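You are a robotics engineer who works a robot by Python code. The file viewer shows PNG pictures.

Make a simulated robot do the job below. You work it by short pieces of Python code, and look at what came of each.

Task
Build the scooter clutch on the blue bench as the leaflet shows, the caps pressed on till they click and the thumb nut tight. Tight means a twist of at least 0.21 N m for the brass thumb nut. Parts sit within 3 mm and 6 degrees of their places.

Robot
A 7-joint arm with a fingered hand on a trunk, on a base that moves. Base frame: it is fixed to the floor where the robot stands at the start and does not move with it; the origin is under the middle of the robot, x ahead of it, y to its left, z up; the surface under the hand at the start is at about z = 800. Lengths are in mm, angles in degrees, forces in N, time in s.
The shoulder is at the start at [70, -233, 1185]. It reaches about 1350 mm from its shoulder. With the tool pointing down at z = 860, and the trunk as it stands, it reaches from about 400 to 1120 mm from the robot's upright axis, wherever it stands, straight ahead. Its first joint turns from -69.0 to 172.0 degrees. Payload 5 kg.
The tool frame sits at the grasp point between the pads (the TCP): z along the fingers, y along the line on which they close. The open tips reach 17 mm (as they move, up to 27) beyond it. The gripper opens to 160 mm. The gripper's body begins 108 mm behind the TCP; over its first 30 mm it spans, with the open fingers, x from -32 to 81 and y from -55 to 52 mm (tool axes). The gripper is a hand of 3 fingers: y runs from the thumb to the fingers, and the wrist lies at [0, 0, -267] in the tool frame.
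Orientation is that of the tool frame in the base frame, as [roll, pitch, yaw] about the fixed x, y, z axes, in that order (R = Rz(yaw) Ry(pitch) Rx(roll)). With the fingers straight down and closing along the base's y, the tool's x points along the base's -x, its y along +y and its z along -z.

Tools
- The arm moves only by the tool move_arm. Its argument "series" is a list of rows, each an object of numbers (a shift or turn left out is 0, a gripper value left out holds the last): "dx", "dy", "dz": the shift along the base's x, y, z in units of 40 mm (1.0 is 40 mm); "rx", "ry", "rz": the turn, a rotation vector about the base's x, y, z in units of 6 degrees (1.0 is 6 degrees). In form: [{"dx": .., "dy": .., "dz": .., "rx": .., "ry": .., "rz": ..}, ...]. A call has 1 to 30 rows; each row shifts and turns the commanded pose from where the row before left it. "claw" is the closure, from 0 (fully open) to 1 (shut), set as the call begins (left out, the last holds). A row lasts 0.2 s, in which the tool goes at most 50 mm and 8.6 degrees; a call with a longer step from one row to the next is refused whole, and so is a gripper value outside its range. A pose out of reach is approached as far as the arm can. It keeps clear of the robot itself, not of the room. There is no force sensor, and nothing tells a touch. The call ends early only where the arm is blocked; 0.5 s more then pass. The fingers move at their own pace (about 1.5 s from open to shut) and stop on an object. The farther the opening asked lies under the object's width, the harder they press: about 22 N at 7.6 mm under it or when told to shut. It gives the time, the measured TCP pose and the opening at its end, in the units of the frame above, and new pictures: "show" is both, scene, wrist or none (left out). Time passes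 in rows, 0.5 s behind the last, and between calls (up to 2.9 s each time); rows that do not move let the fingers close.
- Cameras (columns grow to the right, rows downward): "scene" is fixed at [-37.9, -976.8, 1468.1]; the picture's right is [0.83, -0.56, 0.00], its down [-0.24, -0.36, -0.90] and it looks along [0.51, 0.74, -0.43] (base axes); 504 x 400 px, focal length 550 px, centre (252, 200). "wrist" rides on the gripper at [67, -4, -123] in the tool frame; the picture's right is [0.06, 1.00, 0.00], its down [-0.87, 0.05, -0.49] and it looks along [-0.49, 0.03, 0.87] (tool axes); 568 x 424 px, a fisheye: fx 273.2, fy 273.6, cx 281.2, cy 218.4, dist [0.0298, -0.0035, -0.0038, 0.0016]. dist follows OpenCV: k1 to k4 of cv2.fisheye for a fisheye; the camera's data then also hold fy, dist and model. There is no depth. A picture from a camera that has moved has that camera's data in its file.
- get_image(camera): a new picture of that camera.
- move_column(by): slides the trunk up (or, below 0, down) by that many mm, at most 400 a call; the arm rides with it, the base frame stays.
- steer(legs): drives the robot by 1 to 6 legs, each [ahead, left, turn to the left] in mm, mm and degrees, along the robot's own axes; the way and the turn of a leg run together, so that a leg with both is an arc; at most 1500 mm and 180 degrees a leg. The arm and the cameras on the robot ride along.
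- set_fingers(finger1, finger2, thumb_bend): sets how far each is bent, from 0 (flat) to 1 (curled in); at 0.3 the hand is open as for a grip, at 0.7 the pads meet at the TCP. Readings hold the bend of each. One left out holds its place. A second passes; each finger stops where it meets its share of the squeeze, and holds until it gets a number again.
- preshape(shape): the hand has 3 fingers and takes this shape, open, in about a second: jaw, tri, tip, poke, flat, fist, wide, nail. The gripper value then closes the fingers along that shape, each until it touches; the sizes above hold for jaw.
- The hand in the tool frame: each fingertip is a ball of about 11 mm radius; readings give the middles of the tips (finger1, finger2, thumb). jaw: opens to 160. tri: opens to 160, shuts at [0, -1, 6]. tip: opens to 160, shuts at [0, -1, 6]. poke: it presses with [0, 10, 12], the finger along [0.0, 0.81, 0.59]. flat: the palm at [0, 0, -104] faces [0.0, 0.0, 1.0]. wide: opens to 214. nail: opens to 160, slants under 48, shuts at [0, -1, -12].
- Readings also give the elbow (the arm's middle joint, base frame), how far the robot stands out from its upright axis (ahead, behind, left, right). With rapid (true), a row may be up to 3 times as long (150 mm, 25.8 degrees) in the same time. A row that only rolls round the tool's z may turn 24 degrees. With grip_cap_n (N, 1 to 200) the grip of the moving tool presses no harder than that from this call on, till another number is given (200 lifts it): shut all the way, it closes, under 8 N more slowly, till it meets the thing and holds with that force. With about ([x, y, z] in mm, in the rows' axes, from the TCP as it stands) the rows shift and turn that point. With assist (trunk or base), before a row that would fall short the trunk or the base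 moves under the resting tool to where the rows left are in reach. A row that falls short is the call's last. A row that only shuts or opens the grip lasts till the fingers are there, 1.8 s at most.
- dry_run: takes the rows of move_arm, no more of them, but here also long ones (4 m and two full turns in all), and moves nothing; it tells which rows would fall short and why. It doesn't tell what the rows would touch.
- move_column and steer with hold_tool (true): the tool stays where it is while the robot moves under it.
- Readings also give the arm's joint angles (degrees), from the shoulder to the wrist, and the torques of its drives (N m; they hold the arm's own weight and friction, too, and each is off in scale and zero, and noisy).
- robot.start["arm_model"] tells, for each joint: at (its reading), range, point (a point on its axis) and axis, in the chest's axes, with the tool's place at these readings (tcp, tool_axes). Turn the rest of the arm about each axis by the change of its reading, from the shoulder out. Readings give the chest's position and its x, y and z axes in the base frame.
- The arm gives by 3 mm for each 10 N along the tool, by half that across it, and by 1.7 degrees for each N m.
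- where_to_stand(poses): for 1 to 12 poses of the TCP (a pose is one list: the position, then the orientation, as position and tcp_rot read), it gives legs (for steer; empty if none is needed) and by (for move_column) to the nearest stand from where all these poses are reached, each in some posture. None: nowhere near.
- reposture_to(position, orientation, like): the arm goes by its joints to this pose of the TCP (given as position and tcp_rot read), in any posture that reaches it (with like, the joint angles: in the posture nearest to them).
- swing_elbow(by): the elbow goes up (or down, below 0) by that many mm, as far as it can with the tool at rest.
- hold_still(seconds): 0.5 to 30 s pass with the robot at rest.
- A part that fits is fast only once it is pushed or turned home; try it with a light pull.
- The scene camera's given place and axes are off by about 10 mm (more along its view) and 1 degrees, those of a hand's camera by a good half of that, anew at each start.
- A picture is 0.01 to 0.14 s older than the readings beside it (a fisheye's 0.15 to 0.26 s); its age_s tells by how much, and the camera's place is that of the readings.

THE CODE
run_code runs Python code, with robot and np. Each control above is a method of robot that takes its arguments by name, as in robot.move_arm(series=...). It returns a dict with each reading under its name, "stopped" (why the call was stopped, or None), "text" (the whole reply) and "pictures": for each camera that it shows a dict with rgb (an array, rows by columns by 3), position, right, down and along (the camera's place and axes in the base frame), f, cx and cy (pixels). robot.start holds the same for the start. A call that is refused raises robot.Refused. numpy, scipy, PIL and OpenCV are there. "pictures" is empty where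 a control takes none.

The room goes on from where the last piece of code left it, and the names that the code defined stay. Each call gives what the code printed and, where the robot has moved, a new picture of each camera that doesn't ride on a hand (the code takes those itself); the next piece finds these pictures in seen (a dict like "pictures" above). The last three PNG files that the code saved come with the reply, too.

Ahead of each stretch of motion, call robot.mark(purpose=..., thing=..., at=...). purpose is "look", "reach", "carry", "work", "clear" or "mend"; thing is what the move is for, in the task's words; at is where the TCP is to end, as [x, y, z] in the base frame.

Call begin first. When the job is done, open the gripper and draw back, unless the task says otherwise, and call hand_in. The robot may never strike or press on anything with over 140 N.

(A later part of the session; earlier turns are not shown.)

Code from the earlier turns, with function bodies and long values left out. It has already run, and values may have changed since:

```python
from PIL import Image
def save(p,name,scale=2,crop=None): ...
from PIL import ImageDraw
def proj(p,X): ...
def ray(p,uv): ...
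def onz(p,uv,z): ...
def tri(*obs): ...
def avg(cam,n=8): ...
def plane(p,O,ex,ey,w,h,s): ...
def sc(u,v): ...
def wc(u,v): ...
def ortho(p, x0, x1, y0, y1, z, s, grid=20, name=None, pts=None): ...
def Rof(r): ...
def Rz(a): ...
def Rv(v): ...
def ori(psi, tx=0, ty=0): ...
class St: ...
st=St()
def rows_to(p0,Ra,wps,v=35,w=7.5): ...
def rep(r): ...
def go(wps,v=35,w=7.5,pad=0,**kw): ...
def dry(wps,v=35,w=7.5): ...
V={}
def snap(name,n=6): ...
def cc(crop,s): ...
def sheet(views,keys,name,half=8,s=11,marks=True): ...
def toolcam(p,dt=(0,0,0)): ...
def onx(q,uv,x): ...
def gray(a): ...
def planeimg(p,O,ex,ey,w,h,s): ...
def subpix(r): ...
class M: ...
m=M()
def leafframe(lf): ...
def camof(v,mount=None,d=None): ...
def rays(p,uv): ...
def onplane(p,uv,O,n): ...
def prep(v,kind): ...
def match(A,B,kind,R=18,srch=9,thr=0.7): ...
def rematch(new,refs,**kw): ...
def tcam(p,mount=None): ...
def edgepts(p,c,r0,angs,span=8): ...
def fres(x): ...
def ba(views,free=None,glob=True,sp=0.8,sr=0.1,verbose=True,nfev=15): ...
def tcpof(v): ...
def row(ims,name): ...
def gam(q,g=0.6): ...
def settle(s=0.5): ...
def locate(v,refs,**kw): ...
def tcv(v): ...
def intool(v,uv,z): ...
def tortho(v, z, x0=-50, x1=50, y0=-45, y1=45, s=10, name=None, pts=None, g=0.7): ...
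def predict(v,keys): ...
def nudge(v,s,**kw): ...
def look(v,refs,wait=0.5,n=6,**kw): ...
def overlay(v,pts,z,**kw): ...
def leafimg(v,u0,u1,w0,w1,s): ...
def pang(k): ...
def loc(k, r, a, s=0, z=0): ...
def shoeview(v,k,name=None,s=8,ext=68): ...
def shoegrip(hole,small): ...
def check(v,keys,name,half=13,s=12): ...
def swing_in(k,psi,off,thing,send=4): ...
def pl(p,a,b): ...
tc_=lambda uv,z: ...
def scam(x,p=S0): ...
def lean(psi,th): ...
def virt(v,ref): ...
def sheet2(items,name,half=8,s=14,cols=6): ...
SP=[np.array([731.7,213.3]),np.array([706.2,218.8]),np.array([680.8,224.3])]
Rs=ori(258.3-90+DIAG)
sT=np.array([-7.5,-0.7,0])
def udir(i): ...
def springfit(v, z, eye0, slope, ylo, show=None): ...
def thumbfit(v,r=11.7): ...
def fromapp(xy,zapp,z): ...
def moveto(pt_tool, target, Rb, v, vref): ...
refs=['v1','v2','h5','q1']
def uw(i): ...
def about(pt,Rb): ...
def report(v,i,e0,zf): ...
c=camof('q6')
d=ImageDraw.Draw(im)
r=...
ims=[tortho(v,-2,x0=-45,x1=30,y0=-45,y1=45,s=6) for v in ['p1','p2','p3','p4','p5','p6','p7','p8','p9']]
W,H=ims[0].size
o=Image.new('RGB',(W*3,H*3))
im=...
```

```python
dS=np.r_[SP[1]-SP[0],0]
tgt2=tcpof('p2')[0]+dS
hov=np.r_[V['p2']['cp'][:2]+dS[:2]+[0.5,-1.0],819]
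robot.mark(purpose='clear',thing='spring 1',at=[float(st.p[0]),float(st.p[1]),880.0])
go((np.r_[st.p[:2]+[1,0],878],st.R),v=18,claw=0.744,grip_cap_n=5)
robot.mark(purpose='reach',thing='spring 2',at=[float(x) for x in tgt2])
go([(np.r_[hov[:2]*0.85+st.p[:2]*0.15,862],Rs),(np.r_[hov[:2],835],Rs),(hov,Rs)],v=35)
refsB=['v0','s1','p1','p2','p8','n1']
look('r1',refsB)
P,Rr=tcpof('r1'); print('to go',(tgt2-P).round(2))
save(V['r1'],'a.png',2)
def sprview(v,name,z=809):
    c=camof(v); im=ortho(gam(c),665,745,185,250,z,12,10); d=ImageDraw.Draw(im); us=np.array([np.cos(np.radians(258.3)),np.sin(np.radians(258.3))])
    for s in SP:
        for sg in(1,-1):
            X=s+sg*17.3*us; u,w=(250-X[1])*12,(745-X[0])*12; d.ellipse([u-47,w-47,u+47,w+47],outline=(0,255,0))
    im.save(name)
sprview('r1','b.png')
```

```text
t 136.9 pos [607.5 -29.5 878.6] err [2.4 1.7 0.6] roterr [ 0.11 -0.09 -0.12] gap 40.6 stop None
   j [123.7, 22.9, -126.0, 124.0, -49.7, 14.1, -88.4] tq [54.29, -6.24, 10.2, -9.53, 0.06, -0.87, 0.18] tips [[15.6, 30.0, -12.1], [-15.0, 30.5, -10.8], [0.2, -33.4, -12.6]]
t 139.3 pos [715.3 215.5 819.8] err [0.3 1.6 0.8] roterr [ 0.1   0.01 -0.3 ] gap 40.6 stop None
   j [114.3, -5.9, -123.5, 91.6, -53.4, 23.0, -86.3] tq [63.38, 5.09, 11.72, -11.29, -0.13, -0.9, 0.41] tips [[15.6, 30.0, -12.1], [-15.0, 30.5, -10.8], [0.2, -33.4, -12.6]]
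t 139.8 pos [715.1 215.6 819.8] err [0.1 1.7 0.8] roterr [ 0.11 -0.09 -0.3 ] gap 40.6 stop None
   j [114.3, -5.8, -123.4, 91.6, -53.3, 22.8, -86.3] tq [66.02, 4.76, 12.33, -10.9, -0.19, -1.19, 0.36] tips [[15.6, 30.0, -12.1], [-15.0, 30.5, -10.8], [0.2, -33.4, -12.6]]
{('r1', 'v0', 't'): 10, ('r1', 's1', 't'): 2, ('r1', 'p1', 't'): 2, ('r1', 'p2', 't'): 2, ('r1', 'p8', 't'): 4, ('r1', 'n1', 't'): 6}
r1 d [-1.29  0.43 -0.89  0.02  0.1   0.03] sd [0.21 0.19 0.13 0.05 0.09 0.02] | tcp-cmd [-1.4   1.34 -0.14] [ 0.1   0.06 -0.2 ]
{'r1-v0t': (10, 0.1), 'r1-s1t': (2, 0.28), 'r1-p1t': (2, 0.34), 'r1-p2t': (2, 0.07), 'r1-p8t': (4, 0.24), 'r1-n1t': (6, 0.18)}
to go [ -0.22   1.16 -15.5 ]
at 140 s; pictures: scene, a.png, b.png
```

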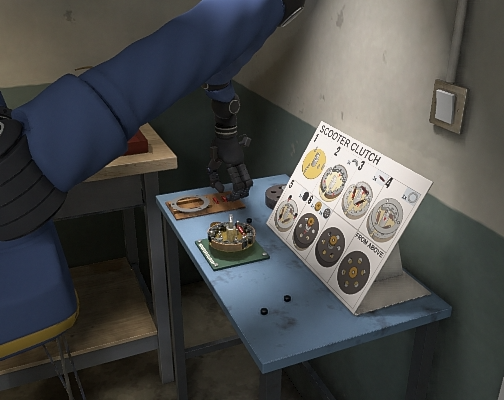

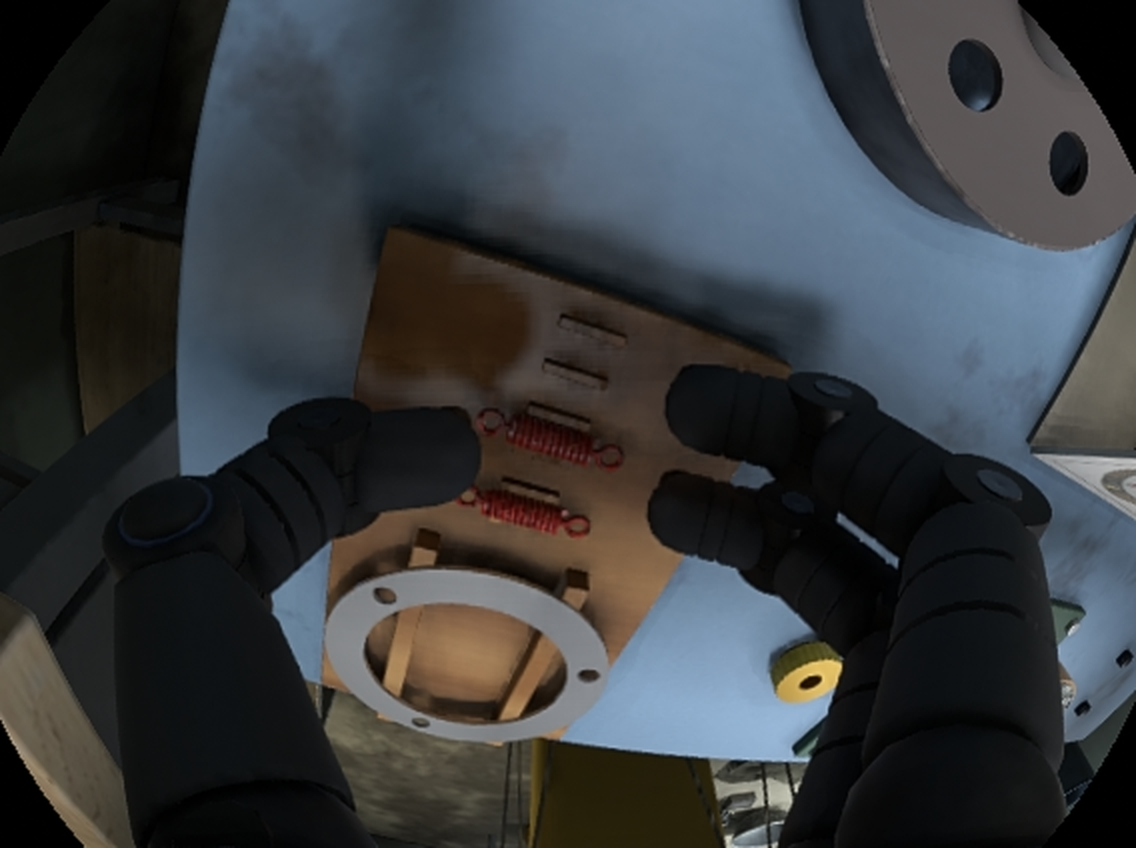

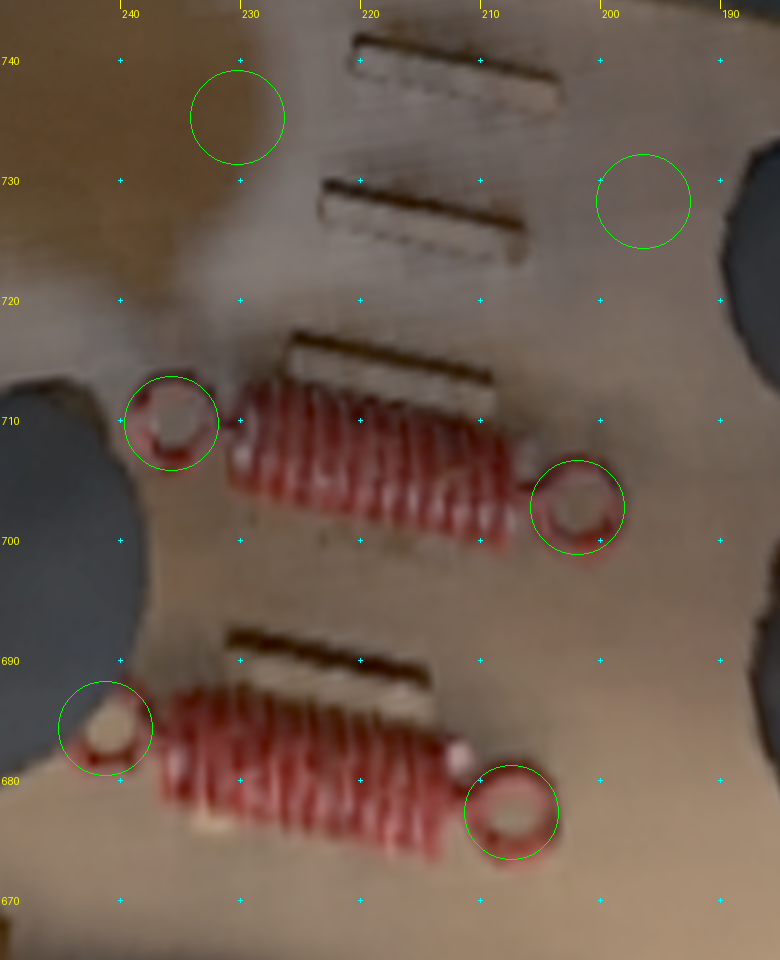

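```python
g=st.p+np.array([-0.2,1.0,-15.2])
go((g,Rs),v=8)
look('r2',refsB+['r1'])
P,Rr=tcpof('r2'); print('err',(P-tgt2).round(2))
if np.abs(P-tgt2)[:2].max()<1.6 and abs((P-tgt2)[2])<1.5:
    r=robot.move_arm(series=[{'dx':0.0}]*5,claw=1,grip_cap_n=5); rep(r)
    look('r3',refsB+['r1'],wait=0)
    robot.mark(purpose='carry',thing='spring 2',at=[float(g[0]),float(g[1]),813.0])
    go((g+[0,0,9],Rs),v=3,pad=2)
    look('r4',refsB+['r1'],wait=1.0)
    row([tortho(v,-2,x0=-45,x1=30,y0=-45,y1=45,s=6) for v in ['r2','r3','r4']],'a.png')
```

```text
t 140.7 pos [714.4 217.6 805.6] err [-0.4  2.7  1.8] roterr [ 0.11 -0.09 -0.3 ] gap 40.5 stop None
   j [113.2, -6.4, -123.9, 91.0, -53.0, 22.1, -86.3] tq [61.18, 3.55, 11.45, -11.9, 0.08, -0.87, 0.15] tips [[15.6, 30.0, -12.1], [-14.8, 31.4, -12.9], [0.2, -33.4, -12.6]]
t 141.2 pos [714.4 217.7 805.2] err [-0.4  2.8  1.4] roterr [ 0.11 -0.09 -0.3 ] gap 40.8 stop None
   j [113.2, -6.4, -123.9, 91.0, -53.0, 22.1, -86.3] tq [61.59, 4.91, 10.87, -9.34, -0.05, -0.85, 0.37] tips [[15.6, 30.0, -12.1], [-14.8, 31.4, -12.9], [0.2, -33.4, -12.6]]
{('r2', 'v0', 't'): 11, ('r2', 's1', 't'): 2, ('r2', 'p1', 't'): 2, ('r2', 'p2', 't'): 3, ('r2', 'p8', 't'): 2, ('r2', 'n1', 't'): 6, ('r2', 'r1', 't'): 10}
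r2 d [-0.2  -0.08 -0.53 -0.04  0.04  0.03] sd [0.19 0.16 0.1  0.05 0.08 0.02] | tcp-cmd [-0.99  2.83  0.13] [-0.02  0.05 -0.16]
{'r2-v0t': (11, 0.14), 'r2-s1t': (2, 0.2), 'r2-p1t': (2, 3.01), 'r2-p2t': (3, 0.59), 'r2-p8t': (2, 2.28), 'r2-n1t': (6, 0.27), 'r2-r1t': (10, 0.21)}
err [0.43 1.32 0.57]
t 142.5 pos [714.4 217.2 805.1] err [-0.4  2.3  1.3] roterr [ 0.11 -0.09 -0.4 ] gap 30.8 stop None
   j [113.2, -6.3, -123.9, 91.0, -53.0, 22.1, -86.3] tq [63.69, 3.81, 11.48, -11.65, 0.43, -1.11, 0.23] tips [[14.8, 21.7, -12.0], [-14.8, 27.9, -11.4], [0.1, -28.1, -14.0]]
{('r3', 'v0', 't'): 12, ('r3', 's1', 't'): 3, ('r3', 'p1', 't'): 2, ('r3', 'p2', 't'): 2, ('r3', 'p8', 't'): 2, ('r3', 'n1', 't'): 5, ('r3', 'r1', 't'): 11}
r3 d [-0.04  0.66 -0.76 -0.05  0.06  0.04] sd [0.18 0.14 0.09 0.04 0.08 0.01] | tcp-cmd [-0.88  2.52  0.09] [ 0.05 -0.03 -0.25]
{'r3-v0t': (12, 0.16), 'r3-s1t': (3, 0.18), 'r3-p1t': (2, 0.87), 'r3-p2t': (2, 0.11), 'r3-p8t': (2, 0.25), 'r3-n1t': (5, 0.14), 'r3-r1t': (11, 0.12)}
t 144.0 pos [713.5 218.2 813.4] err [-1.3  3.3  0.6] roterr [ 0.11 -0.09 -0.3 ] gap 23.0 stop None
   j [113.7, -6.1, -123.5, 91.3, -53.3, 22.4, -86.3] tq [63.28, 4.01, 13.17, -12.76, -0.15, -0.87, 0.29] tips [[14.6, 15.6, -13.0], [-15.3, 24.1, -11.8], [0.8, -24.9, -12.8]]
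t 145.0 pos [713.5 218.2 813.3] err [-1.3  3.3  0.5] roterr [ 0.11 -0.09 -0.3 ] gap 20.3 stop None
   j [113.7, -6.1, -123.5, 91.3, -53.3, 22.4, -86.3] tq [64.89, 5.24, 13.03, -12.37, -0.3, -0.78, 0.15] tips [[14.2, 14.8, -13.1], [-15.6, 24.2, -10.9], [0.0, -23.1, -14.3]]
{('r4', 'v0', 't'): 13, ('r4', 's1', 't'): 2, ('r4', 'p1', 't'): 4, ('r4', 'p2', 't'): 4, ('r4', 'p8', 't'): 5, ('r4', 'n1', 't'): 6, ('r4', 'r1', 't'): 16}
r4 d [-1.2   0.81 -0.62  0.07  0.15 -0.03] sd [0.18 0.13 0.1  0.04 0.07 0.01] | tcp-cmd [-1.24  2.73 -0.73] [ 0.14  0.02 -0.23]
{'r4-v0t': (13, 0.14), 'r4-s1t': (2, 0.41), 'r4-p1t': (4, 0.2), 'r4-p2t': (4, 0.19), 'r4-p8t': (5, 0.23), 'r4-n1t': (6, 0.24), 'r4-r1t': (16, 0.2)}
at 145 s; pictures: scene, a.png
```

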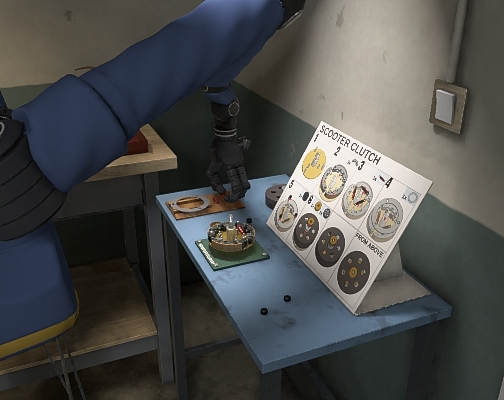

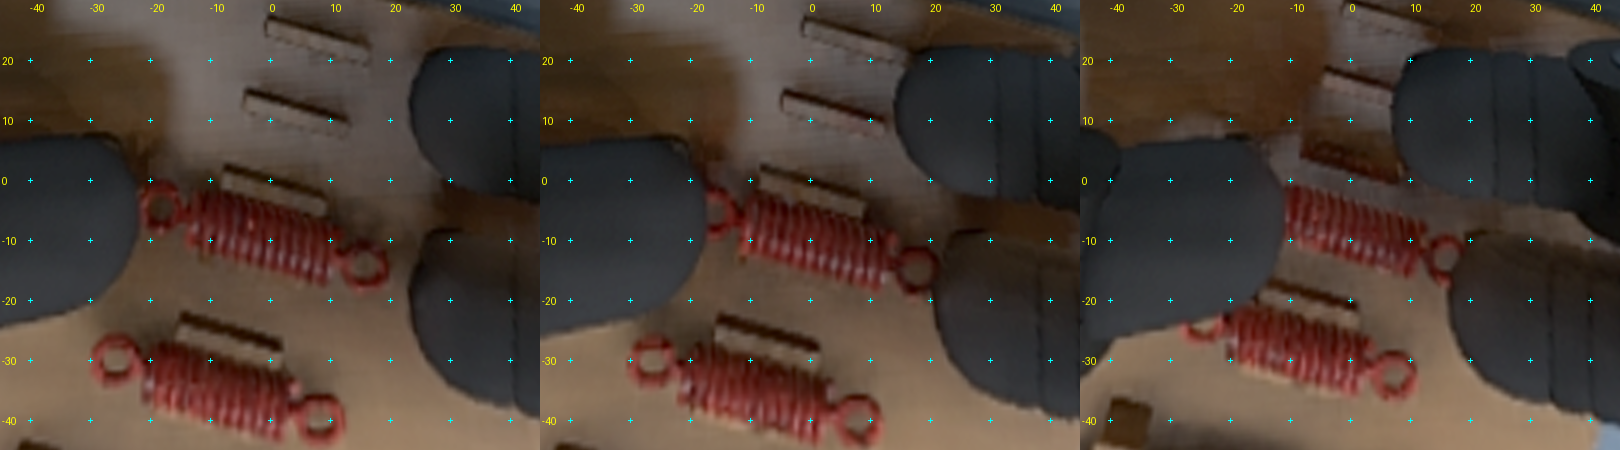

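```python
look('r5',refsB+['r1'],wait=1.0)
for v in ['p4','p6','r4','r5']: thumbfit(v)
row([tortho(v,-2,x0=-30,x1=20,y0=-35,y1=35,s=8) for v in ['p6','r4','r5']],'a.png')
```

```text
t 146.0 pos [713.5 218.2 813.3] err [-1.3  3.3  0.5] roterr [ 0.11 -0.09 -0.3 ] gap 20.3 stop None
   j [113.7, -6.1, -123.5, 91.3, -53.3, 22.4, -86.3] tq [65.94, 5.16, 11.34, -11.56, -0.08, -0.84, 0.18] tips [[14.2, 14.8, -13.1], [-15.6, 24.2, -10.9], [0.0, -23.1, -14.3]]
{('r5', 'v0', 't'): 13, ('r5', 's1', 't'): 3, ('r5', 'p1', 't'): 4, ('r5', 'p2', 't'): 4, ('r5', 'p8', 't'): 6, ('r5', 'n1', 't'): 7, ('r5', 'r1', 't'): 19}
r5 d [-1.26  0.92 -0.65  0.06  0.13 -0.03] sd [0.19 0.15 0.09 0.04 0.08 0.01] | tcp-cmd [-1.27  2.81 -0.76] [ 0.13  0.01 -0.22]
{'r5-v0t': (13, 0.1), 'r5-s1t': (3, 0.35), 'r5-p1t': (4, 0.2), 'r5-p2t': (4, 0.21), 'r5-p8t': (6, 0.13), 'r5-n1t': (7, 0.25), 'r5-r1t': (19, 0.22)}
p4 thumb [-21.1  -13.33] 0.25 [  0.3 -21.6 -13. ]
p6 thumb [-20.85 -12.75] 0.49 [  0.3 -21.6 -13. ]
r4 thumb [-21.63 -13.65] 0.17 [  0.  -23.1 -14.3]
r5 thumb [-21.47 -13.67] 0.22 [  0.  -23.1 -14.3]
at 146 s; pictures: scene, a.png
```

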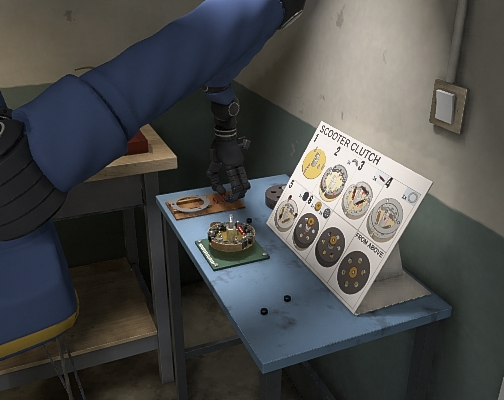

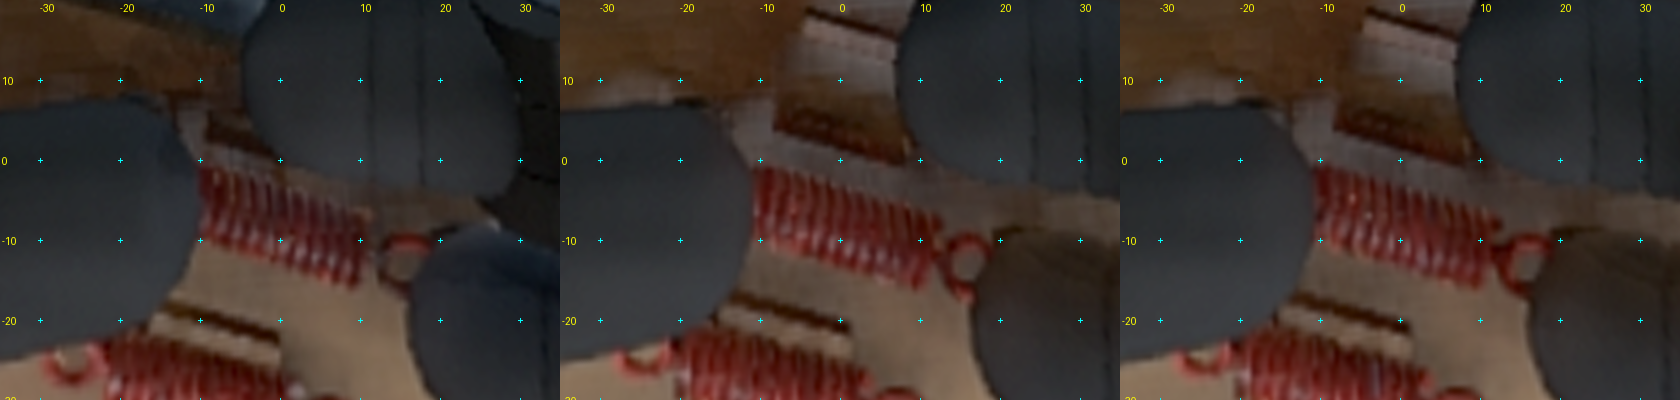

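```python
r=robot.move_arm(series=[{'dx':0.0}]*4,claw=1-28/160,grip_cap_n=5); rep(r)
look('r6',refsB+['r1'],wait=0.5)
for v in ['p7','r6']: thumbfit(v)
row([tortho(v,-2,x0=-30,x1=20,y0=-35,y1=35,s=8) for v in ['p7','r6']],'a.png')
springfit('p7',-2,np.array([-12,11.]),-0.23,-15); springfit('r6',-2,np.array([-12,11.]),-0.23,-15)
```

```text
t 147.5 pos [713.5 218.2 813.3] err [-1.3  3.3  0.5] roterr [ 0.11 -0.09 -0.3 ] gap 24.8 stop None
   j [113.7, -6.1, -123.5, 91.3, -53.3, 22.4, -86.3] tq [65.42, 3.87, 12.79, -12.98, -0.28, -0.79, 0.24] tips [[14.9, 19.4, -13.3], [-15.0, 24.5, -11.4], [0.2, -26.8, -12.6]]
t 148.0 pos [713.5 218.2 813.3] err [-1.3  3.3  0.5] roterr [ 0.11 -0.09 -0.3 ] gap 24.8 stop None
   j [113.7, -6.1, -123.5, 91.3, -53.3, 22.4, -86.3] tq [65.77, 6.06, 12.65, -11.88, 0.06, -0.74, 0.13] tips [[14.9, 19.4, -13.3], [-15.0, 24.5, -11.4], [0.2, -26.8, -12.6]]
{('r6', 'v0', 't'): 10, ('r6', 's1', 't'): 2, ('r6', 'p1', 't'): 5, ('r6', 'p2', 't'): 5, ('r6', 'p8', 't'): 3, ('r6', 'n1', 't'): 5, ('r6', 'r1', 't'): 15}
r6 d [-1.37  1.07 -0.81  0.    0.1  -0.02] sd [0.19 0.15 0.1  0.04 0.08 0.01] | tcp-cmd [-1.3   2.83 -0.96] [ 0.07 -0.03 -0.22]
{'r6-v0t': (10, 0.12), 'r6-s1t': (2, 0.3), 'r6-p1t': (5, 0.19), 'r6-p2t': (5, 0.19), 'r6-p8t': (3, 0.11), 'r6-n1t': (5, 0.14), 'r6-r1t': (15, 0.18)}
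p7 thumb [-26.43 -13.07] 0.28 [  0.2 -28.  -13. ]
r6 thumb [-25.83 -12.87] 0.19 [  0.2 -26.8 -12.6]
p7 eye [-11.67  11.33] slopes -0.264 -0.273 axis at eye -12.25 width 9.66 pitch_y 1.9743 pitch 2.0443
r6 eye [-12.07  11.68] slopes -0.265 -0.303 axis at eye -12.65 width 9.97 pitch_y 1.955 pitch 2.0321
at 148 s; pictures: scene, a.png
```

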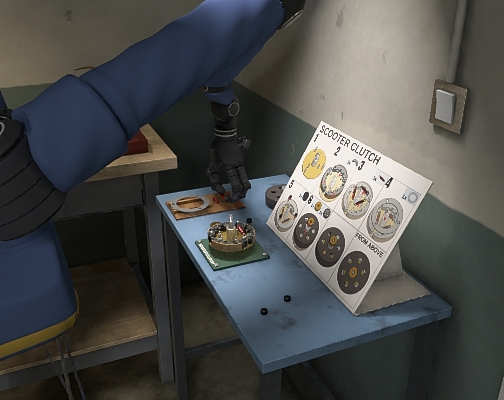

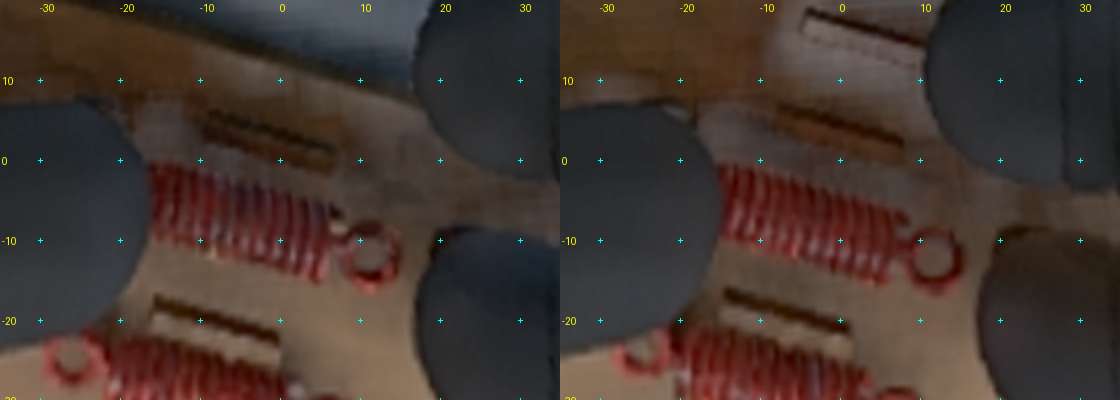

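```python
for v,e0 in (('q1',[-12.2,10.5]),('q2',[-12.2,10.5]),('q3',[-12,10.5]),('q4',[-10.5,13.5]),('q5',[-9.5,15])):
    P,Rr=tcpof(v); u_,w_=uw('1'); d=P-m.L['G1']; print('==',v,'tcp-G (u,w,z)',np.round([d@u_,d@w_,d[2]],2),'tilt',np.degrees(np.arcsin(-Rr[2,1])).round(2),np.degrees(np.arcsin(-Rr[2,0])).round(2))
    report(v,'1',np.array(e0),0)
print(udir('3'),udir('2'))
R3=ori(udir('3')-90+14.5,7)
eF=np.array([-12.3,11.5,0]); h3=m.L['G3']+[0,0,6.5]-R3@eF; print(h3)
p0=st.p.copy()
wp=[(p0+[0,0,16],Rs),(np.r_[p0[:2]*0.85+h3[:2]*0.15,875],ori(170,1)),(np.r_[p0[:2]*0.3+h3[:2]*0.7,912],ori(95,5)),(np.r_[h3[:2],912],R3),(h3,R3)]
dry(wp)
for k in ['S','P1','P2','P3','Q3','G3','Q2','G2']: print(k,(R3.T@(m.L[k]-h3+[0,0,9])).round(1))
```

```text
== q1 tcp-G (u,w,z) [-13.57   9.67   8.69] tilt 7.06 0.0
q1 eye [-10.83  10.5 ] slopes -0.244 -0.218 axis at eye -10.8 width 9.51 pitch_y 1.9724 pitch 2.0244
q1 thumb [-27.04 -11.57] 0.29 [  0.4 -28.6 -12.9]
free eye - peg (u,w,z) [-0.12  0.66  7.36] held eye - post [-0.27 -0.66 11.43] held eye - thumb [-4.65  4.16 12.  ]
== q2 tcp-G (u,w,z) [-13.18   8.78   4.6 ] tilt 9.63 0.2
q2 eye [-10.18  10.04] slopes -0.234 -0.206 axis at eye -10.05 width 9.39 pitch_y 1.9569 pitch 2.0038
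q2 thumb [-27.31 -11.09] 0.27 [  0.3 -29.  -11.9]
free eye - peg (u,w,z) [-0.62 -0.05  2.91] held eye - post [-0.55 -1.13  7.97] held eye - thumb [-4.66  3.96 12.  ]
== q3 tcp-G (u,w,z) [-12.84   9.72  -0.07] tilt 9.53 0.27
q3 eye [-10.83  10.16] slopes -0.243 -0.217 axis at eye -10.81 width 9.37 pitch_y 1.9531 pitch 2.004
q3 thumb [-27.91 -12.09] 0.17 [ -0.3 -29.4 -12.5]
free eye - peg (u,w,z) [-0.01  0.27 -1.74] held eye - post [-0.08  0.18  4.24] held eye - thumb [-4.35  4.61 12.  ]
== q4 tcp-G (u,w,z) [-15.94   8.93  -0.14] tilt 7.78 0.1
q4 eye [-9.63 13.9 ] slopes -0.244 -0.229 axis at eye -9.55 width 9.19 pitch_y 1.9268 pitch 1.9798
q4 thumb [-25.63 -11.66] 0.22 [ -0.2 -27.  -12.9]
free eye - peg (u,w,z) [ 0.29  1.49 -2.05] held eye - post [0.15 1.41 2.5 ] held eye - thumb [-3.21  6.25 12.  ]
== q5 tcp-G (u,w,z) [-15.96   8.09  -0.75] tilt 5.72 0.19
q5 eye [-9.51 14.85] slopes -0.249 -0.253 axis at eye -9.55 width 9.34 pitch_y 1.9231 pitch 1.9828
q5 thumb [-24.23 -11.5 ] 0.22 [ -0.2 -25.6 -12.8]
free eye - peg (u,w,z) [ 1.23  0.99 -2.23] held eye - post [1.   1.31 0.94] held eye - thumb [-2.71  5.96 12.  ]
140.85430344382297 21.302147873928725
[549.44531163 -41.33933847 859.60149745]
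every row is in reach
fingertips at the last pose, as now bent (base frame): [[524.0, -43.0, 870.0], [531.0, -14.0, 868.0], [572.0, -49.0, 876.0]]
S [-29.4 -18.6 -43.2]
P1 [-69.6 -36.4  -2.1]
P2 [-29.   32.  -10.6]
P3 [ 10.4 -37.3  -2. ]
Q3 [ -3.8 -21.5   1.6]
G3 [-12.3  11.2  -2.5]
Q2 [-35.1  12.9  -2.7]
G2 [-60.  -11.   -0.1]
at 148 s; pictures: scene
```

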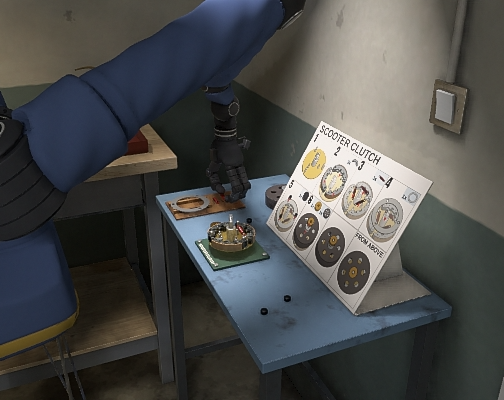

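```python
R3=ori(udir('3')-90+13.8,7)
eF=np.array([-12.0,11.5,0]); h3=m.L['G3']+[0,0,7]-R3@eF
robot.mark(purpose='carry',thing='spring 2',at=[float(x) for x in h3-[0,0,9]])
p0=st.p.copy()
go((p0+[0,0,14],Rs),v=7)
go([(np.r_[p0[:2]*0.88+h3[:2]*0.12,872],ori(168,1)),(np.r_[p0[:2]*0.35+h3[:2]*0.65,915],ori(104,5)),(np.r_[h3[:2],915],R3),(np.r_[h3[:2],880],R3)],v=20,w=4)
go((h3,R3),v=8)
refs3=['v0','v1','v2','h8','g4','h5','q1']
look('r7',refs3)
save(V['r7'],'a.png',2)
overlay('r7',[(m.L['Q3'],1.5),(m.L['G3'],1.5),(m.L['P3'],3.2),(m.L['Q2'],1.5)],-2,x0=-40,x1=25,y0=-45,y1=35,s=14,name='b.png')
eF,eH=report('r7','3',np.array([-11.5,11.]),0)
```

```text
t 148.9 pos [714.6 218.3 827.6] err [-0.2  3.4  0.8] roterr [ 0.21 -0.09 -0.3 ] gap 25.3 stop None
   j [114.6, -5.9, -122.9, 91.5, -53.8, 23.2, -86.3] tq [65.86, 4.62, 12.36, -13.1, -0.23, -0.63, 0.17] tips [[14.9, 19.4, -13.3], [-15.0, 24.5, -11.4], [0.2, -26.8, -12.6]]
t 156.7 pos [546.1 -38.7 878.3] err [-3.3  2.4 -1.7] roterr [0.13 0.05 0.25] gap 25.0 stop None
   j [116.7, 21.1, -112.6, 133.1, -69.3, 4.8, 43.9] tq [53.67, -5.66, 13.06, -9.46, -0.49, -1.07, 0.52] tips [[14.9, 19.4, -13.3], [-15.0, 24.5, -11.4], [0.2, -25.0, -13.2]]
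t 157.7 pos [548.3 -38.8 859.3] err [-1.1  2.3 -0.8] roterr [0.13 0.05 0.25] gap 24.4 stop None
   j [115.0, 20.7, -113.4, 132.8, -69.1, 2.7, 43.8] tq [55.07, -6.88, 11.7, -7.21, -0.27, -1.07, 0.35] tips [[14.9, 19.4, -13.3], [-15.0, 24.5, -11.4], [0.0, -27.6, -12.3]]
t 158.2 pos [548.3 -38.9 859.5] err [-1.1  2.2 -0.6] roterr [ 0.09 -0.04  0.25] gap 24.4 stop None
   j [115.0, 20.7, -113.4, 132.9, -69.1, 2.7, 43.8] tq [54.57, -6.08, 12.46, -7.85, -0.35, -1.09, 0.36] tips [[14.9, 19.4, -13.3], [-15.0, 24.5, -11.4], [0.0, -27.6, -12.3]]
{('r7', 'v0', 't'): 19, ('r7', 'v1', 't'): 16, ('r7', 'v2', 't'): 15, ('r7', 'h8', 't'): 9, ('r7', 'g4', 't'): 7, ('r7', 'h5', 't'): 5, ('r7', 'q1', 't'): 9, ('r7', 'v0', 'l'): 4, ('r7', 'v1', 'l'): 4, ('r7', 'v2', 'l'): 5, ('r7', 'h8', 'l'): 4, ('r7', 'q1', 'l'): 2}
r7 d [ 0.24 -1.74 -0.29 -0.08 -0.01  0.07] sd [0.18 0.08 0.19 0.02 0.06 0.01] | tcp-cmd [-1.47  2.64 -1.06] [ 0.18 -0.02  0.21]
{'r7-v0t': (19, 0.17), 'r7-v1t': (16, 0.17), 'r7-v2t': (15, 0.17), 'r7-h8t': (9, 0.18), 'r7-g4t': (7, 0.35), 'r7-h5t': (5, 0.24), 'r7-q1t': (9, 0.17), 'r7-v0l': (4, 0.08), 'r7-v1l': (4, 0.09), 'r7-v2l': (5, 0.08), 'r7-h8l': (4, 0.04), 'r7-q1l': (2, 0.14)}
r7 eye [-11.    11.11] slopes -0.252 -0.255 axis at eye -10.65 width 8.93 pitch_y 1.9066 pitch 1.9669
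r7 thumb [-26.14 -12.  ] 0.13 [  0.  -27.6 -12.3]
free eye - peg (u,w,z) [ 2.82 -1.42  6.  ] held eye - post [ 2.45 -1.22 10.06] held eye - thumb [-3.83  4.   12.  ]
at 158 s; pictures: scene, a.png, b.png
```

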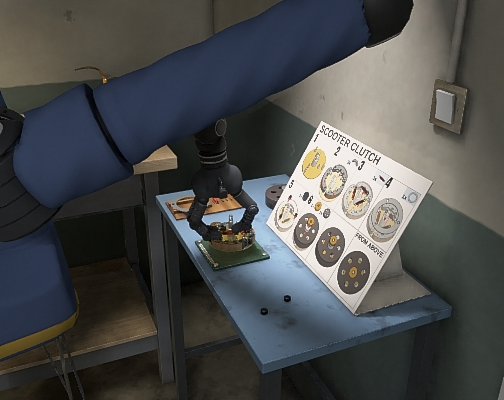

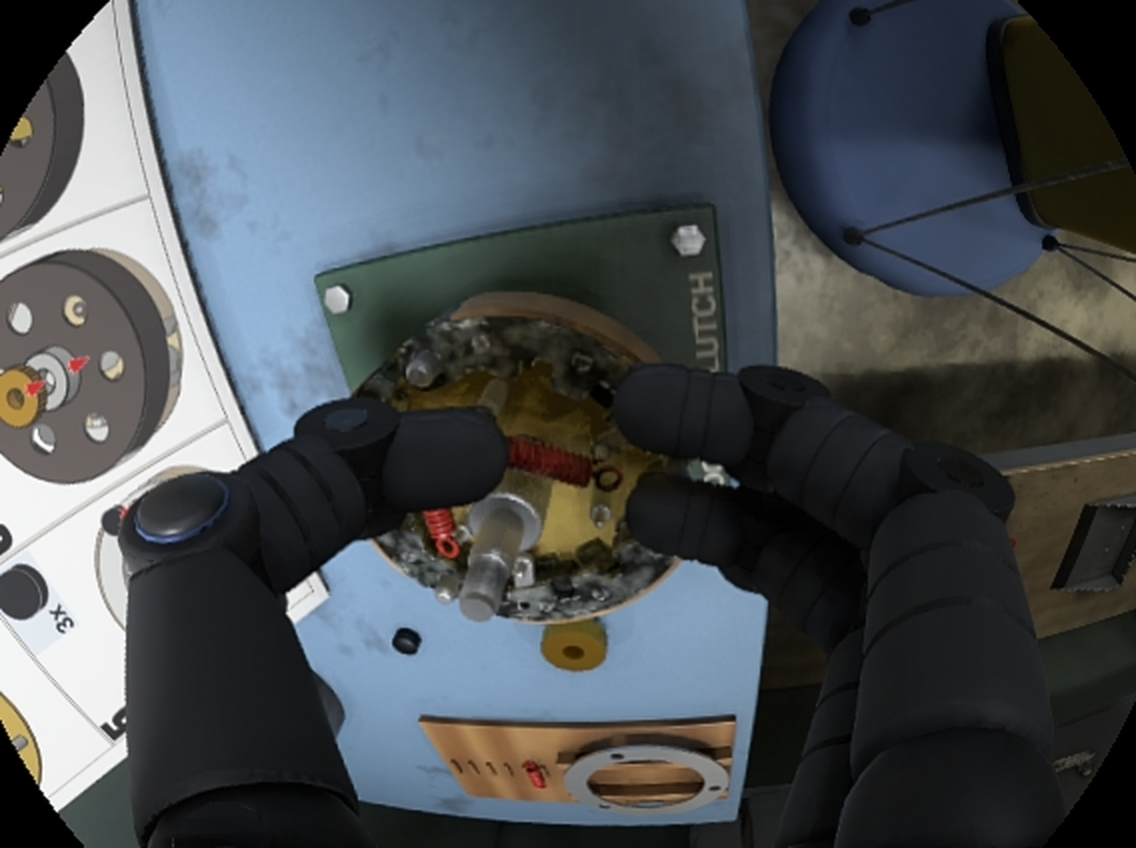

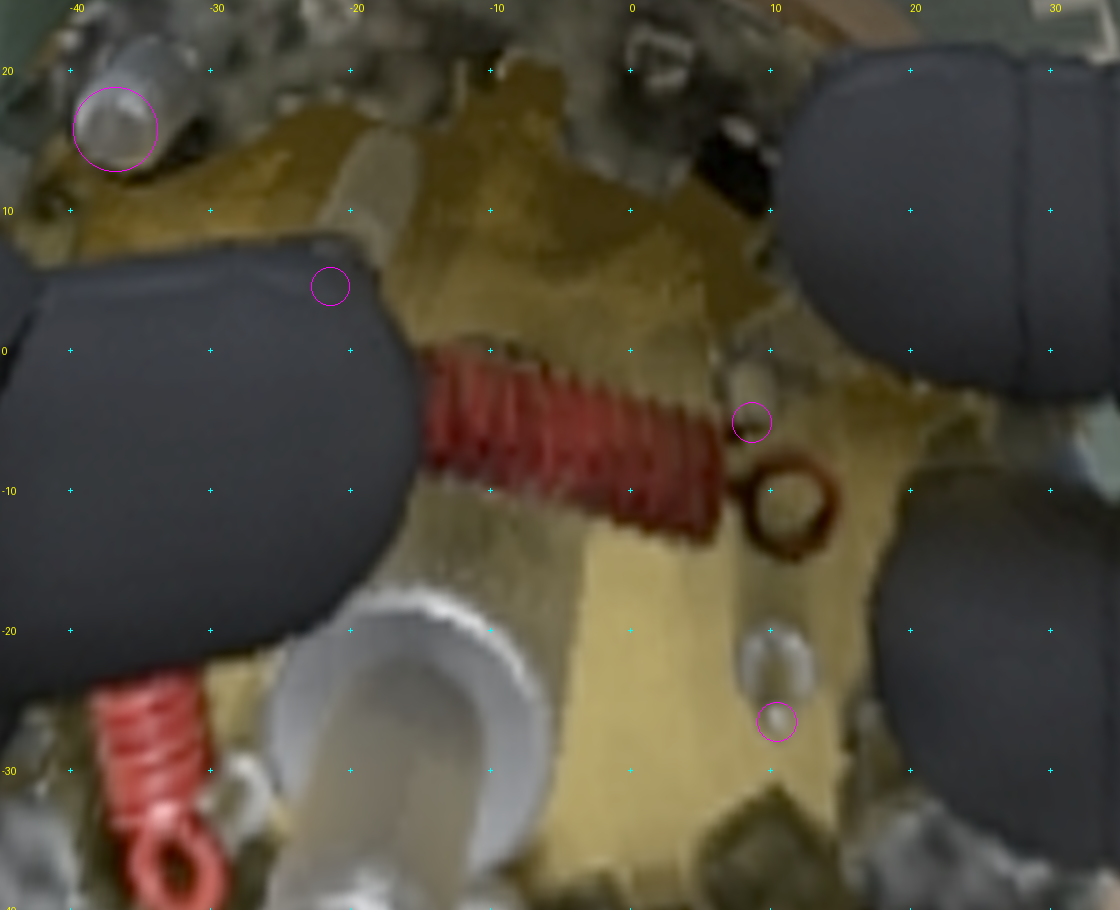

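```python
u_,w_=uw('3')
go((st.p-2.8*u_+1.6*w_+[0,0,-3.0],R3),v=3)
look('r8',refs3+['r7'])
overlay('r8',[(m.L['Q3'],1.5),(m.L['G3'],1.5),(m.L['P3'],3.2),(m.L['Q2'],1.5)],-2,x0=-40,x1=25,y0=-45,y1=35,s=14,name='b.png')
eF,eH=report('r8','3',np.array([-11.,11.]),0)
```

```text
t 159.1 pos [549.  -41.  858.2] err [-1.5  3.1  1.1] roterr [0.13 0.05 0.25] gap 25.0 stop None
   j [114.7, 21.2, -113.7, 132.7, -69.1, 2.3, 43.2] tq [54.59, -6.04, 12.6, -7.06, -0.63, -1.14, 0.23] tips [[14.9, 19.4, -13.3], [-15.0, 24.5, -11.4], [-0.5, -26.6, -12.2]]
t 159.7 pos [548.8 -41.2 858.1] err [-1.7  2.9  1. ] roterr [ 0.09 -0.04  0.25] gap 24.5 stop None
   j [114.7, 21.2, -113.7, 132.8, -69.1, 2.3, 43.3] tq [54.9, -6.78, 12.17, -7.1, -0.33, -1.08, 0.39] tips [[14.9, 19.4, -13.3], [-15.0, 24.5, -11.4], [0.0, -27.1, -11.9]]
{('r8', 'v0', 't'): 19, ('r8', 'v1', 't'): 14, ('r8', 'v2', 't'): 16, ('r8', 'h8', 't'): 7, ('r8', 'g4', 't'): 6, ('r8', 'h5', 't'): 5, ('r8', 'q1', 't'): 7, ('r8', 'r7', 't'): 24, ('r8', 'v0', 'l'): 4, ('r8', 'v1', 'l'): 4, ('r8', 'v2', 'l'): 5, ('r8', 'h8', 'l'): 4, ('r8', 'q1', 'l'): 2, ('r8', 'r7', 'l'): 6}
r8 d [ 0.04 -0.13 -0.3  -0.03 -0.13  0.12] sd [0.16 0.07 0.17 0.02 0.05 0.01] | tcp-cmd [-0.28  1.6  -1.46] [ 0.16 -0.08  0.18]
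{'r8-v0t': (19, 0.19), 'r8-v1t': (14, 0.21), 'r8-v2t': (16, 0.19), 'r8-h8t': (7, 0.23), 'r8-g4t': (6, 0.32), 'r8-h5t': (5, 0.25), 'r8-q1t': (7, 0.2), 'r8-r7t': (24, 0.1), 'r8-v0l': (4, 0.06), 'r8-v1l': (4, 0.08), 'r8-v2l': (5, 0.07), 'r8-h8l': (4, 0.05), 'r8-q1l': (2, 0.11), 'r8-r7l': (6, 0.03)}
r8 eye [-11.19  11.12] slopes -0.251 -0.248 axis at eye -10.67 width 9.01 pitch_y 2.2222 pitch 2.2904
r8 thumb [-25.84 -11.51] 0.25 [  0.  -27.1 -11.9]
free eye - peg (u,w,z) [-1.51  0.05  2.59] held eye - post [-1.79 -0.17  6.2 ] held eye - thumb [-4.47  3.74 12.  ]
at 160 s; pictures: scene, b.png
```

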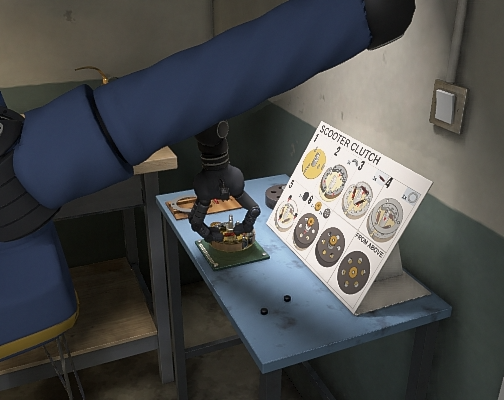

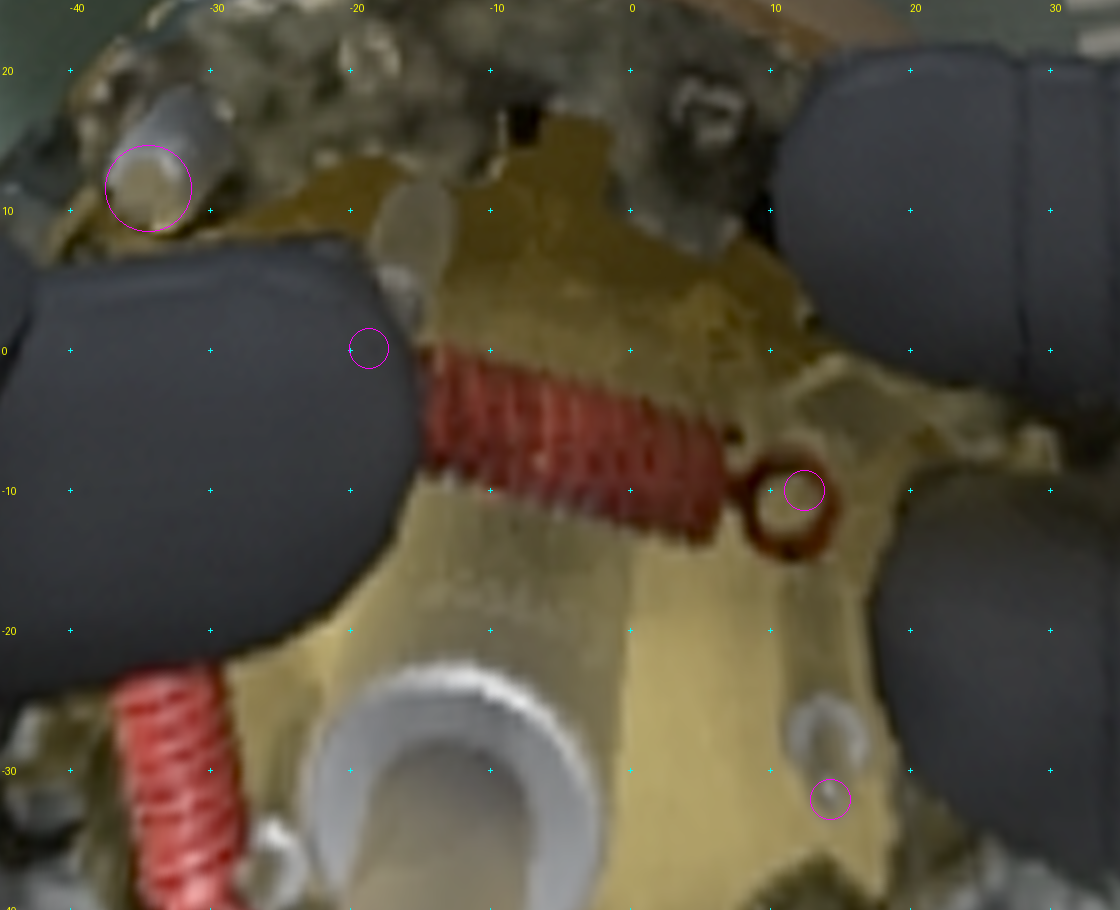

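```python
go((st.p+1.3*u_+0.1*w_+[0,0,-1.8],R3),v=3)
look('r9',refs3+['r7'])
overlay('r9',[(m.L['Q3'],1.5),(m.L['G3'],1.5),(m.L['P3'],3.2),(m.L['Q2'],1.5)],-2,x0=-40,x1=25,y0=-45,y1=35,s=14,name='b.png')
eF,eH=report('r9','3',np.array([-11.,11.]),0)
```

```text
t 160.5 pos [548.  -41.  854.9] err [-1.5  2.4 -0.4] roterr [ 0.09 -0.04  0.25] gap 25.1 stop None
   j [114.6, 21.0, -113.8, 132.9, -69.1, 2.1, 43.5] tq [54.75, -5.98, 12.27, -7.33, -0.36, -1.14, 0.27] tips [[14.9, 19.4, -13.3], [-15.0, 24.5, -11.4], [-0.6, -27.0, -13.3]]
t 161.0 pos [548.  -41.  854.9] err [-1.5  2.4 -0.4] roterr [ 0.09 -0.04  0.25] gap 25.1 stop None
   j [114.6, 21.0, -113.7, 132.9, -69.1, 2.1, 43.5] tq [54.23, -6.79, 11.63, -7.38, -0.55, -0.88, 0.2] tips [[14.9, 19.4, -13.3], [-15.0, 24.5, -11.4], [-0.6, -27.0, -13.3]]
{('r9', 'v0', 't'): 16, ('r9', 'v1', 't'): 14, ('r9', 'v2', 't'): 13, ('r9', 'h8', 't'): 10, ('r9', 'g4', 't'): 6, ('r9', 'h5', 't'): 5, ('r9', 'q1', 't'): 8, ('r9', 'r7', 't'): 24, ('r9', 'v0', 'l'): 4, ('r9', 'v1', 'l'): 3, ('r9', 'v2', 'l'): 5, ('r9', 'h8', 'l'): 4, ('r9', 'q1', 'l'): 2, ('r9', 'r7', 'l'): 6}
r9 d [ 0.12 -1.26  0.5  -0.15 -0.06  0.04] sd [0.14 0.07 0.16 0.02 0.05 0.01] | tcp-cmd [-0.49  1.71 -0.97] [ 0.19 -0.01  0.2 ]
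{'r9-v0t': (16, 0.14), 'r9-v1t': (14, 0.17), 'r9-v2t': (13, 0.16), 'r9-h8t': (10, 0.2), 'r9-g4t': (6, 0.23), 'r9-h5t': (5, 0.23), 'r9-q1t': (8, 0.2), 'r9-r7t': (24, 0.08), 'r9-v0l': (4, 0.07), 'r9-v1l': (3, 0.08), 'r9-v2l': (5, 0.07), 'r9-h8l': (4, 0.04), 'r9-q1l': (2, 0.11), 'r9-r7l': (6, 0.03)}
r9 eye [-11.99  11.74] slopes -0.258 -0.25 axis at eye -11.59 width 9.13 pitch_y 1.9646 pitch 2.0269
r9 thumb [-26.29 -12.96] 0.24 [ -0.6 -27.  -13.3]
free eye - peg (u,w,z) [ 0.84 -0.43  1.22] held eye - post [0.28 0.41 6.24] held eye - thumb [-4.17  4.65 12.  ]
at 161 s; pictures: scene, b.png
```

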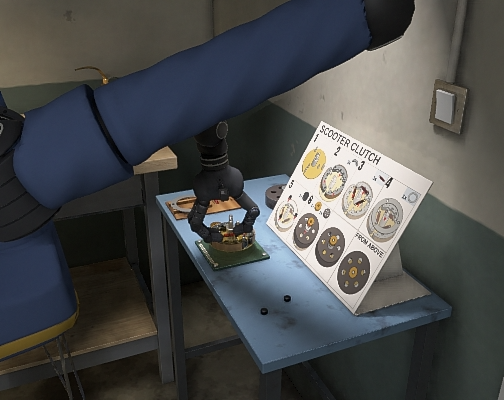

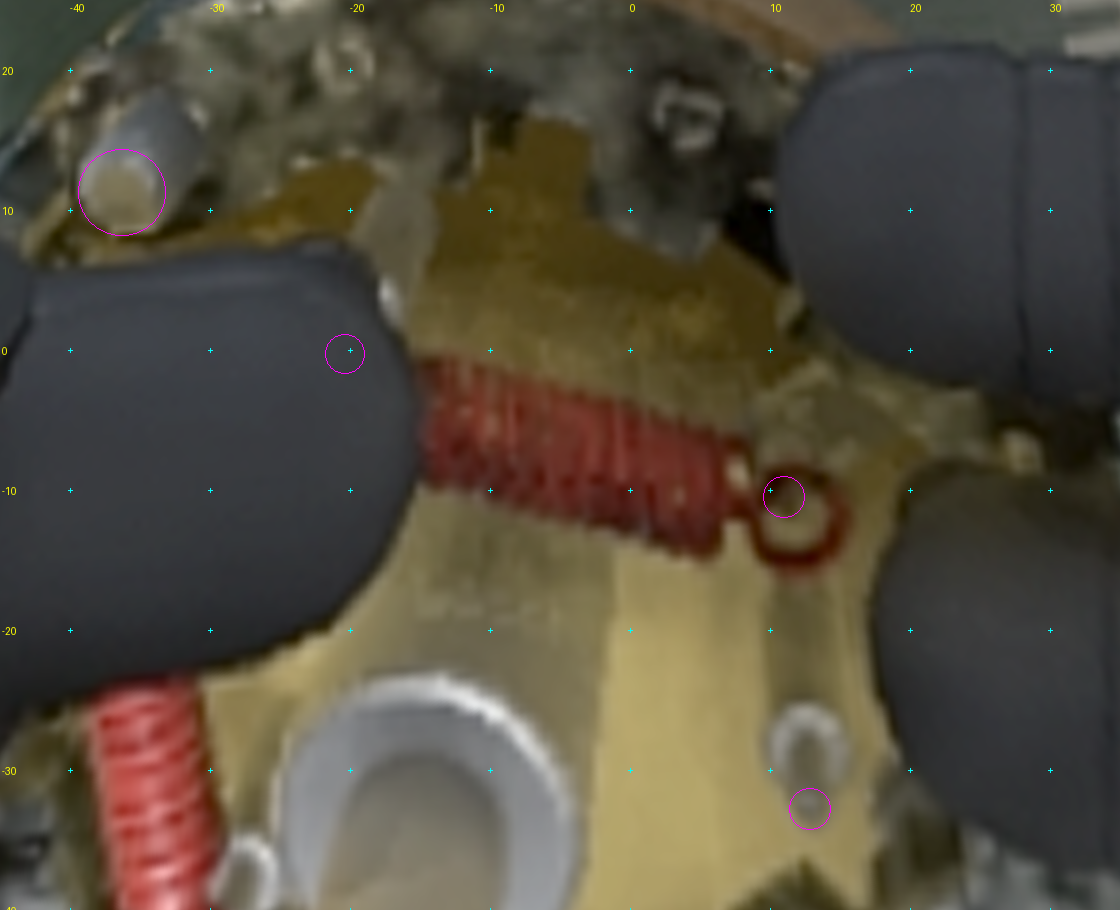

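```python
go((st.p-0.4*u_+0.2*w_+[0,0,-4.0],R3),v=2.5)
look('r10',refs3+['r7'])
overlay('r10',[(m.L['Q3'],1.5),(m.L['G3'],1.5),(m.L['P3'],3.2),(m.L['Q2'],1.5)],-2,x0=-40,x1=25,y0=-45,y1=35,s=14,name='b.png')
eF,eH=report('r10','3',np.array([-11.,11.]),0)
P,Rr=tcpof('r10'); d=P-m.L['G3']; print(np.round([d@u_,d@w_,d[2]],2))
```

```text
t 161.8 pos [549.1 -41.1 852.6] err [-0.6  2.7  1.3] roterr [0.22 0.01 0.25] gap 24.8 stop None
   j [114.3, 21.0, -113.9, 132.7, -69.0, 1.8, 43.3] tq [51.92, -5.57, 11.25, -7.89, -0.49, -1.13, 0.25] tips [[14.9, 19.4, -13.3], [-14.7, 24.2, -11.7], [-0.1, -26.9, -12.3]]
t 162.4 pos [549.1 -41.1 852.6] err [-0.6  2.7  1.3] roterr [0.22 0.01 0.25] gap 25.2 stop None
   j [114.3, 21.0, -113.9, 132.7, -69.0, 1.8, 43.3] tq [52.83, -6.68, 10.43, -7.3, -0.41, -1.09, 0.27] tips [[14.9, 19.4, -13.3], [-14.7, 24.2, -11.7], [0.1, -26.4, -12.7]]
{('r10', 'v0', 't'): 17, ('r10', 'v1', 't'): 13, ('r10', 'v2', 't'): 12, ('r10', 'h8', 't'): 7, ('r10', 'g4', 't'): 4, ('r10', 'h5', 't'): 4, ('r10', 'q1', 't'): 4, ('r10', 'r7', 't'): 23, ('r10', 'v0', 'l'): 3, ('r10', 'v1', 'l'): 3, ('r10', 'v2', 'l'): 5, ('r10', 'h8', 'l'): 4, ('r10', 'q1', 'l'): 2, ('r10', 'r7', 'l'): 4}
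r10 d [ 1.26  0.01 -0.7   0.01 -0.01  0.1 ] sd [0.15 0.07 0.17 0.02 0.05 0.01] | tcp-cmd [-0.1   2.43 -0.18] [ 0.26 -0.04  0.23]
{'r10-v0t': (17, 0.12), 'r10-v1t': (13, 0.14), 'r10-v2t': (12, 0.14), 'r10-h8t': (7, 0.2), 'r10-g4t': (4, 0.14), 'r10-h5t': (4, 0.17), 'r10-q1t': (4, 0.21), 'r10-r7t': (23, 0.09), 'r10-v0l': (3, 0.03), 'r10-v1l': (3, 0.08), 'r10-v2l': (5, 0.06), 'r10-h8l': (4, 0.02), 'r10-q1l': (2, 0.09), 'r10-r7l': (4, 0.04)}
r10 eye [-11.96  11.6 ] slopes -0.26 -0.251 axis at eye -11.54 width 9.17 pitch_y 2.002 pitch 2.0665
r10 thumb [-25.67 -12.07] 0.12 [  0.1 -26.4 -12.7]
free eye - peg (u,w,z) [ 0.45 -1.05 -1.96] held eye - post [ 0.06 -0.73  2.16] held eye - thumb [-4.68  4.04 12.  ]
[-14.23   9.01  -0.58]
at 162 s; pictures: scene, b.png
```

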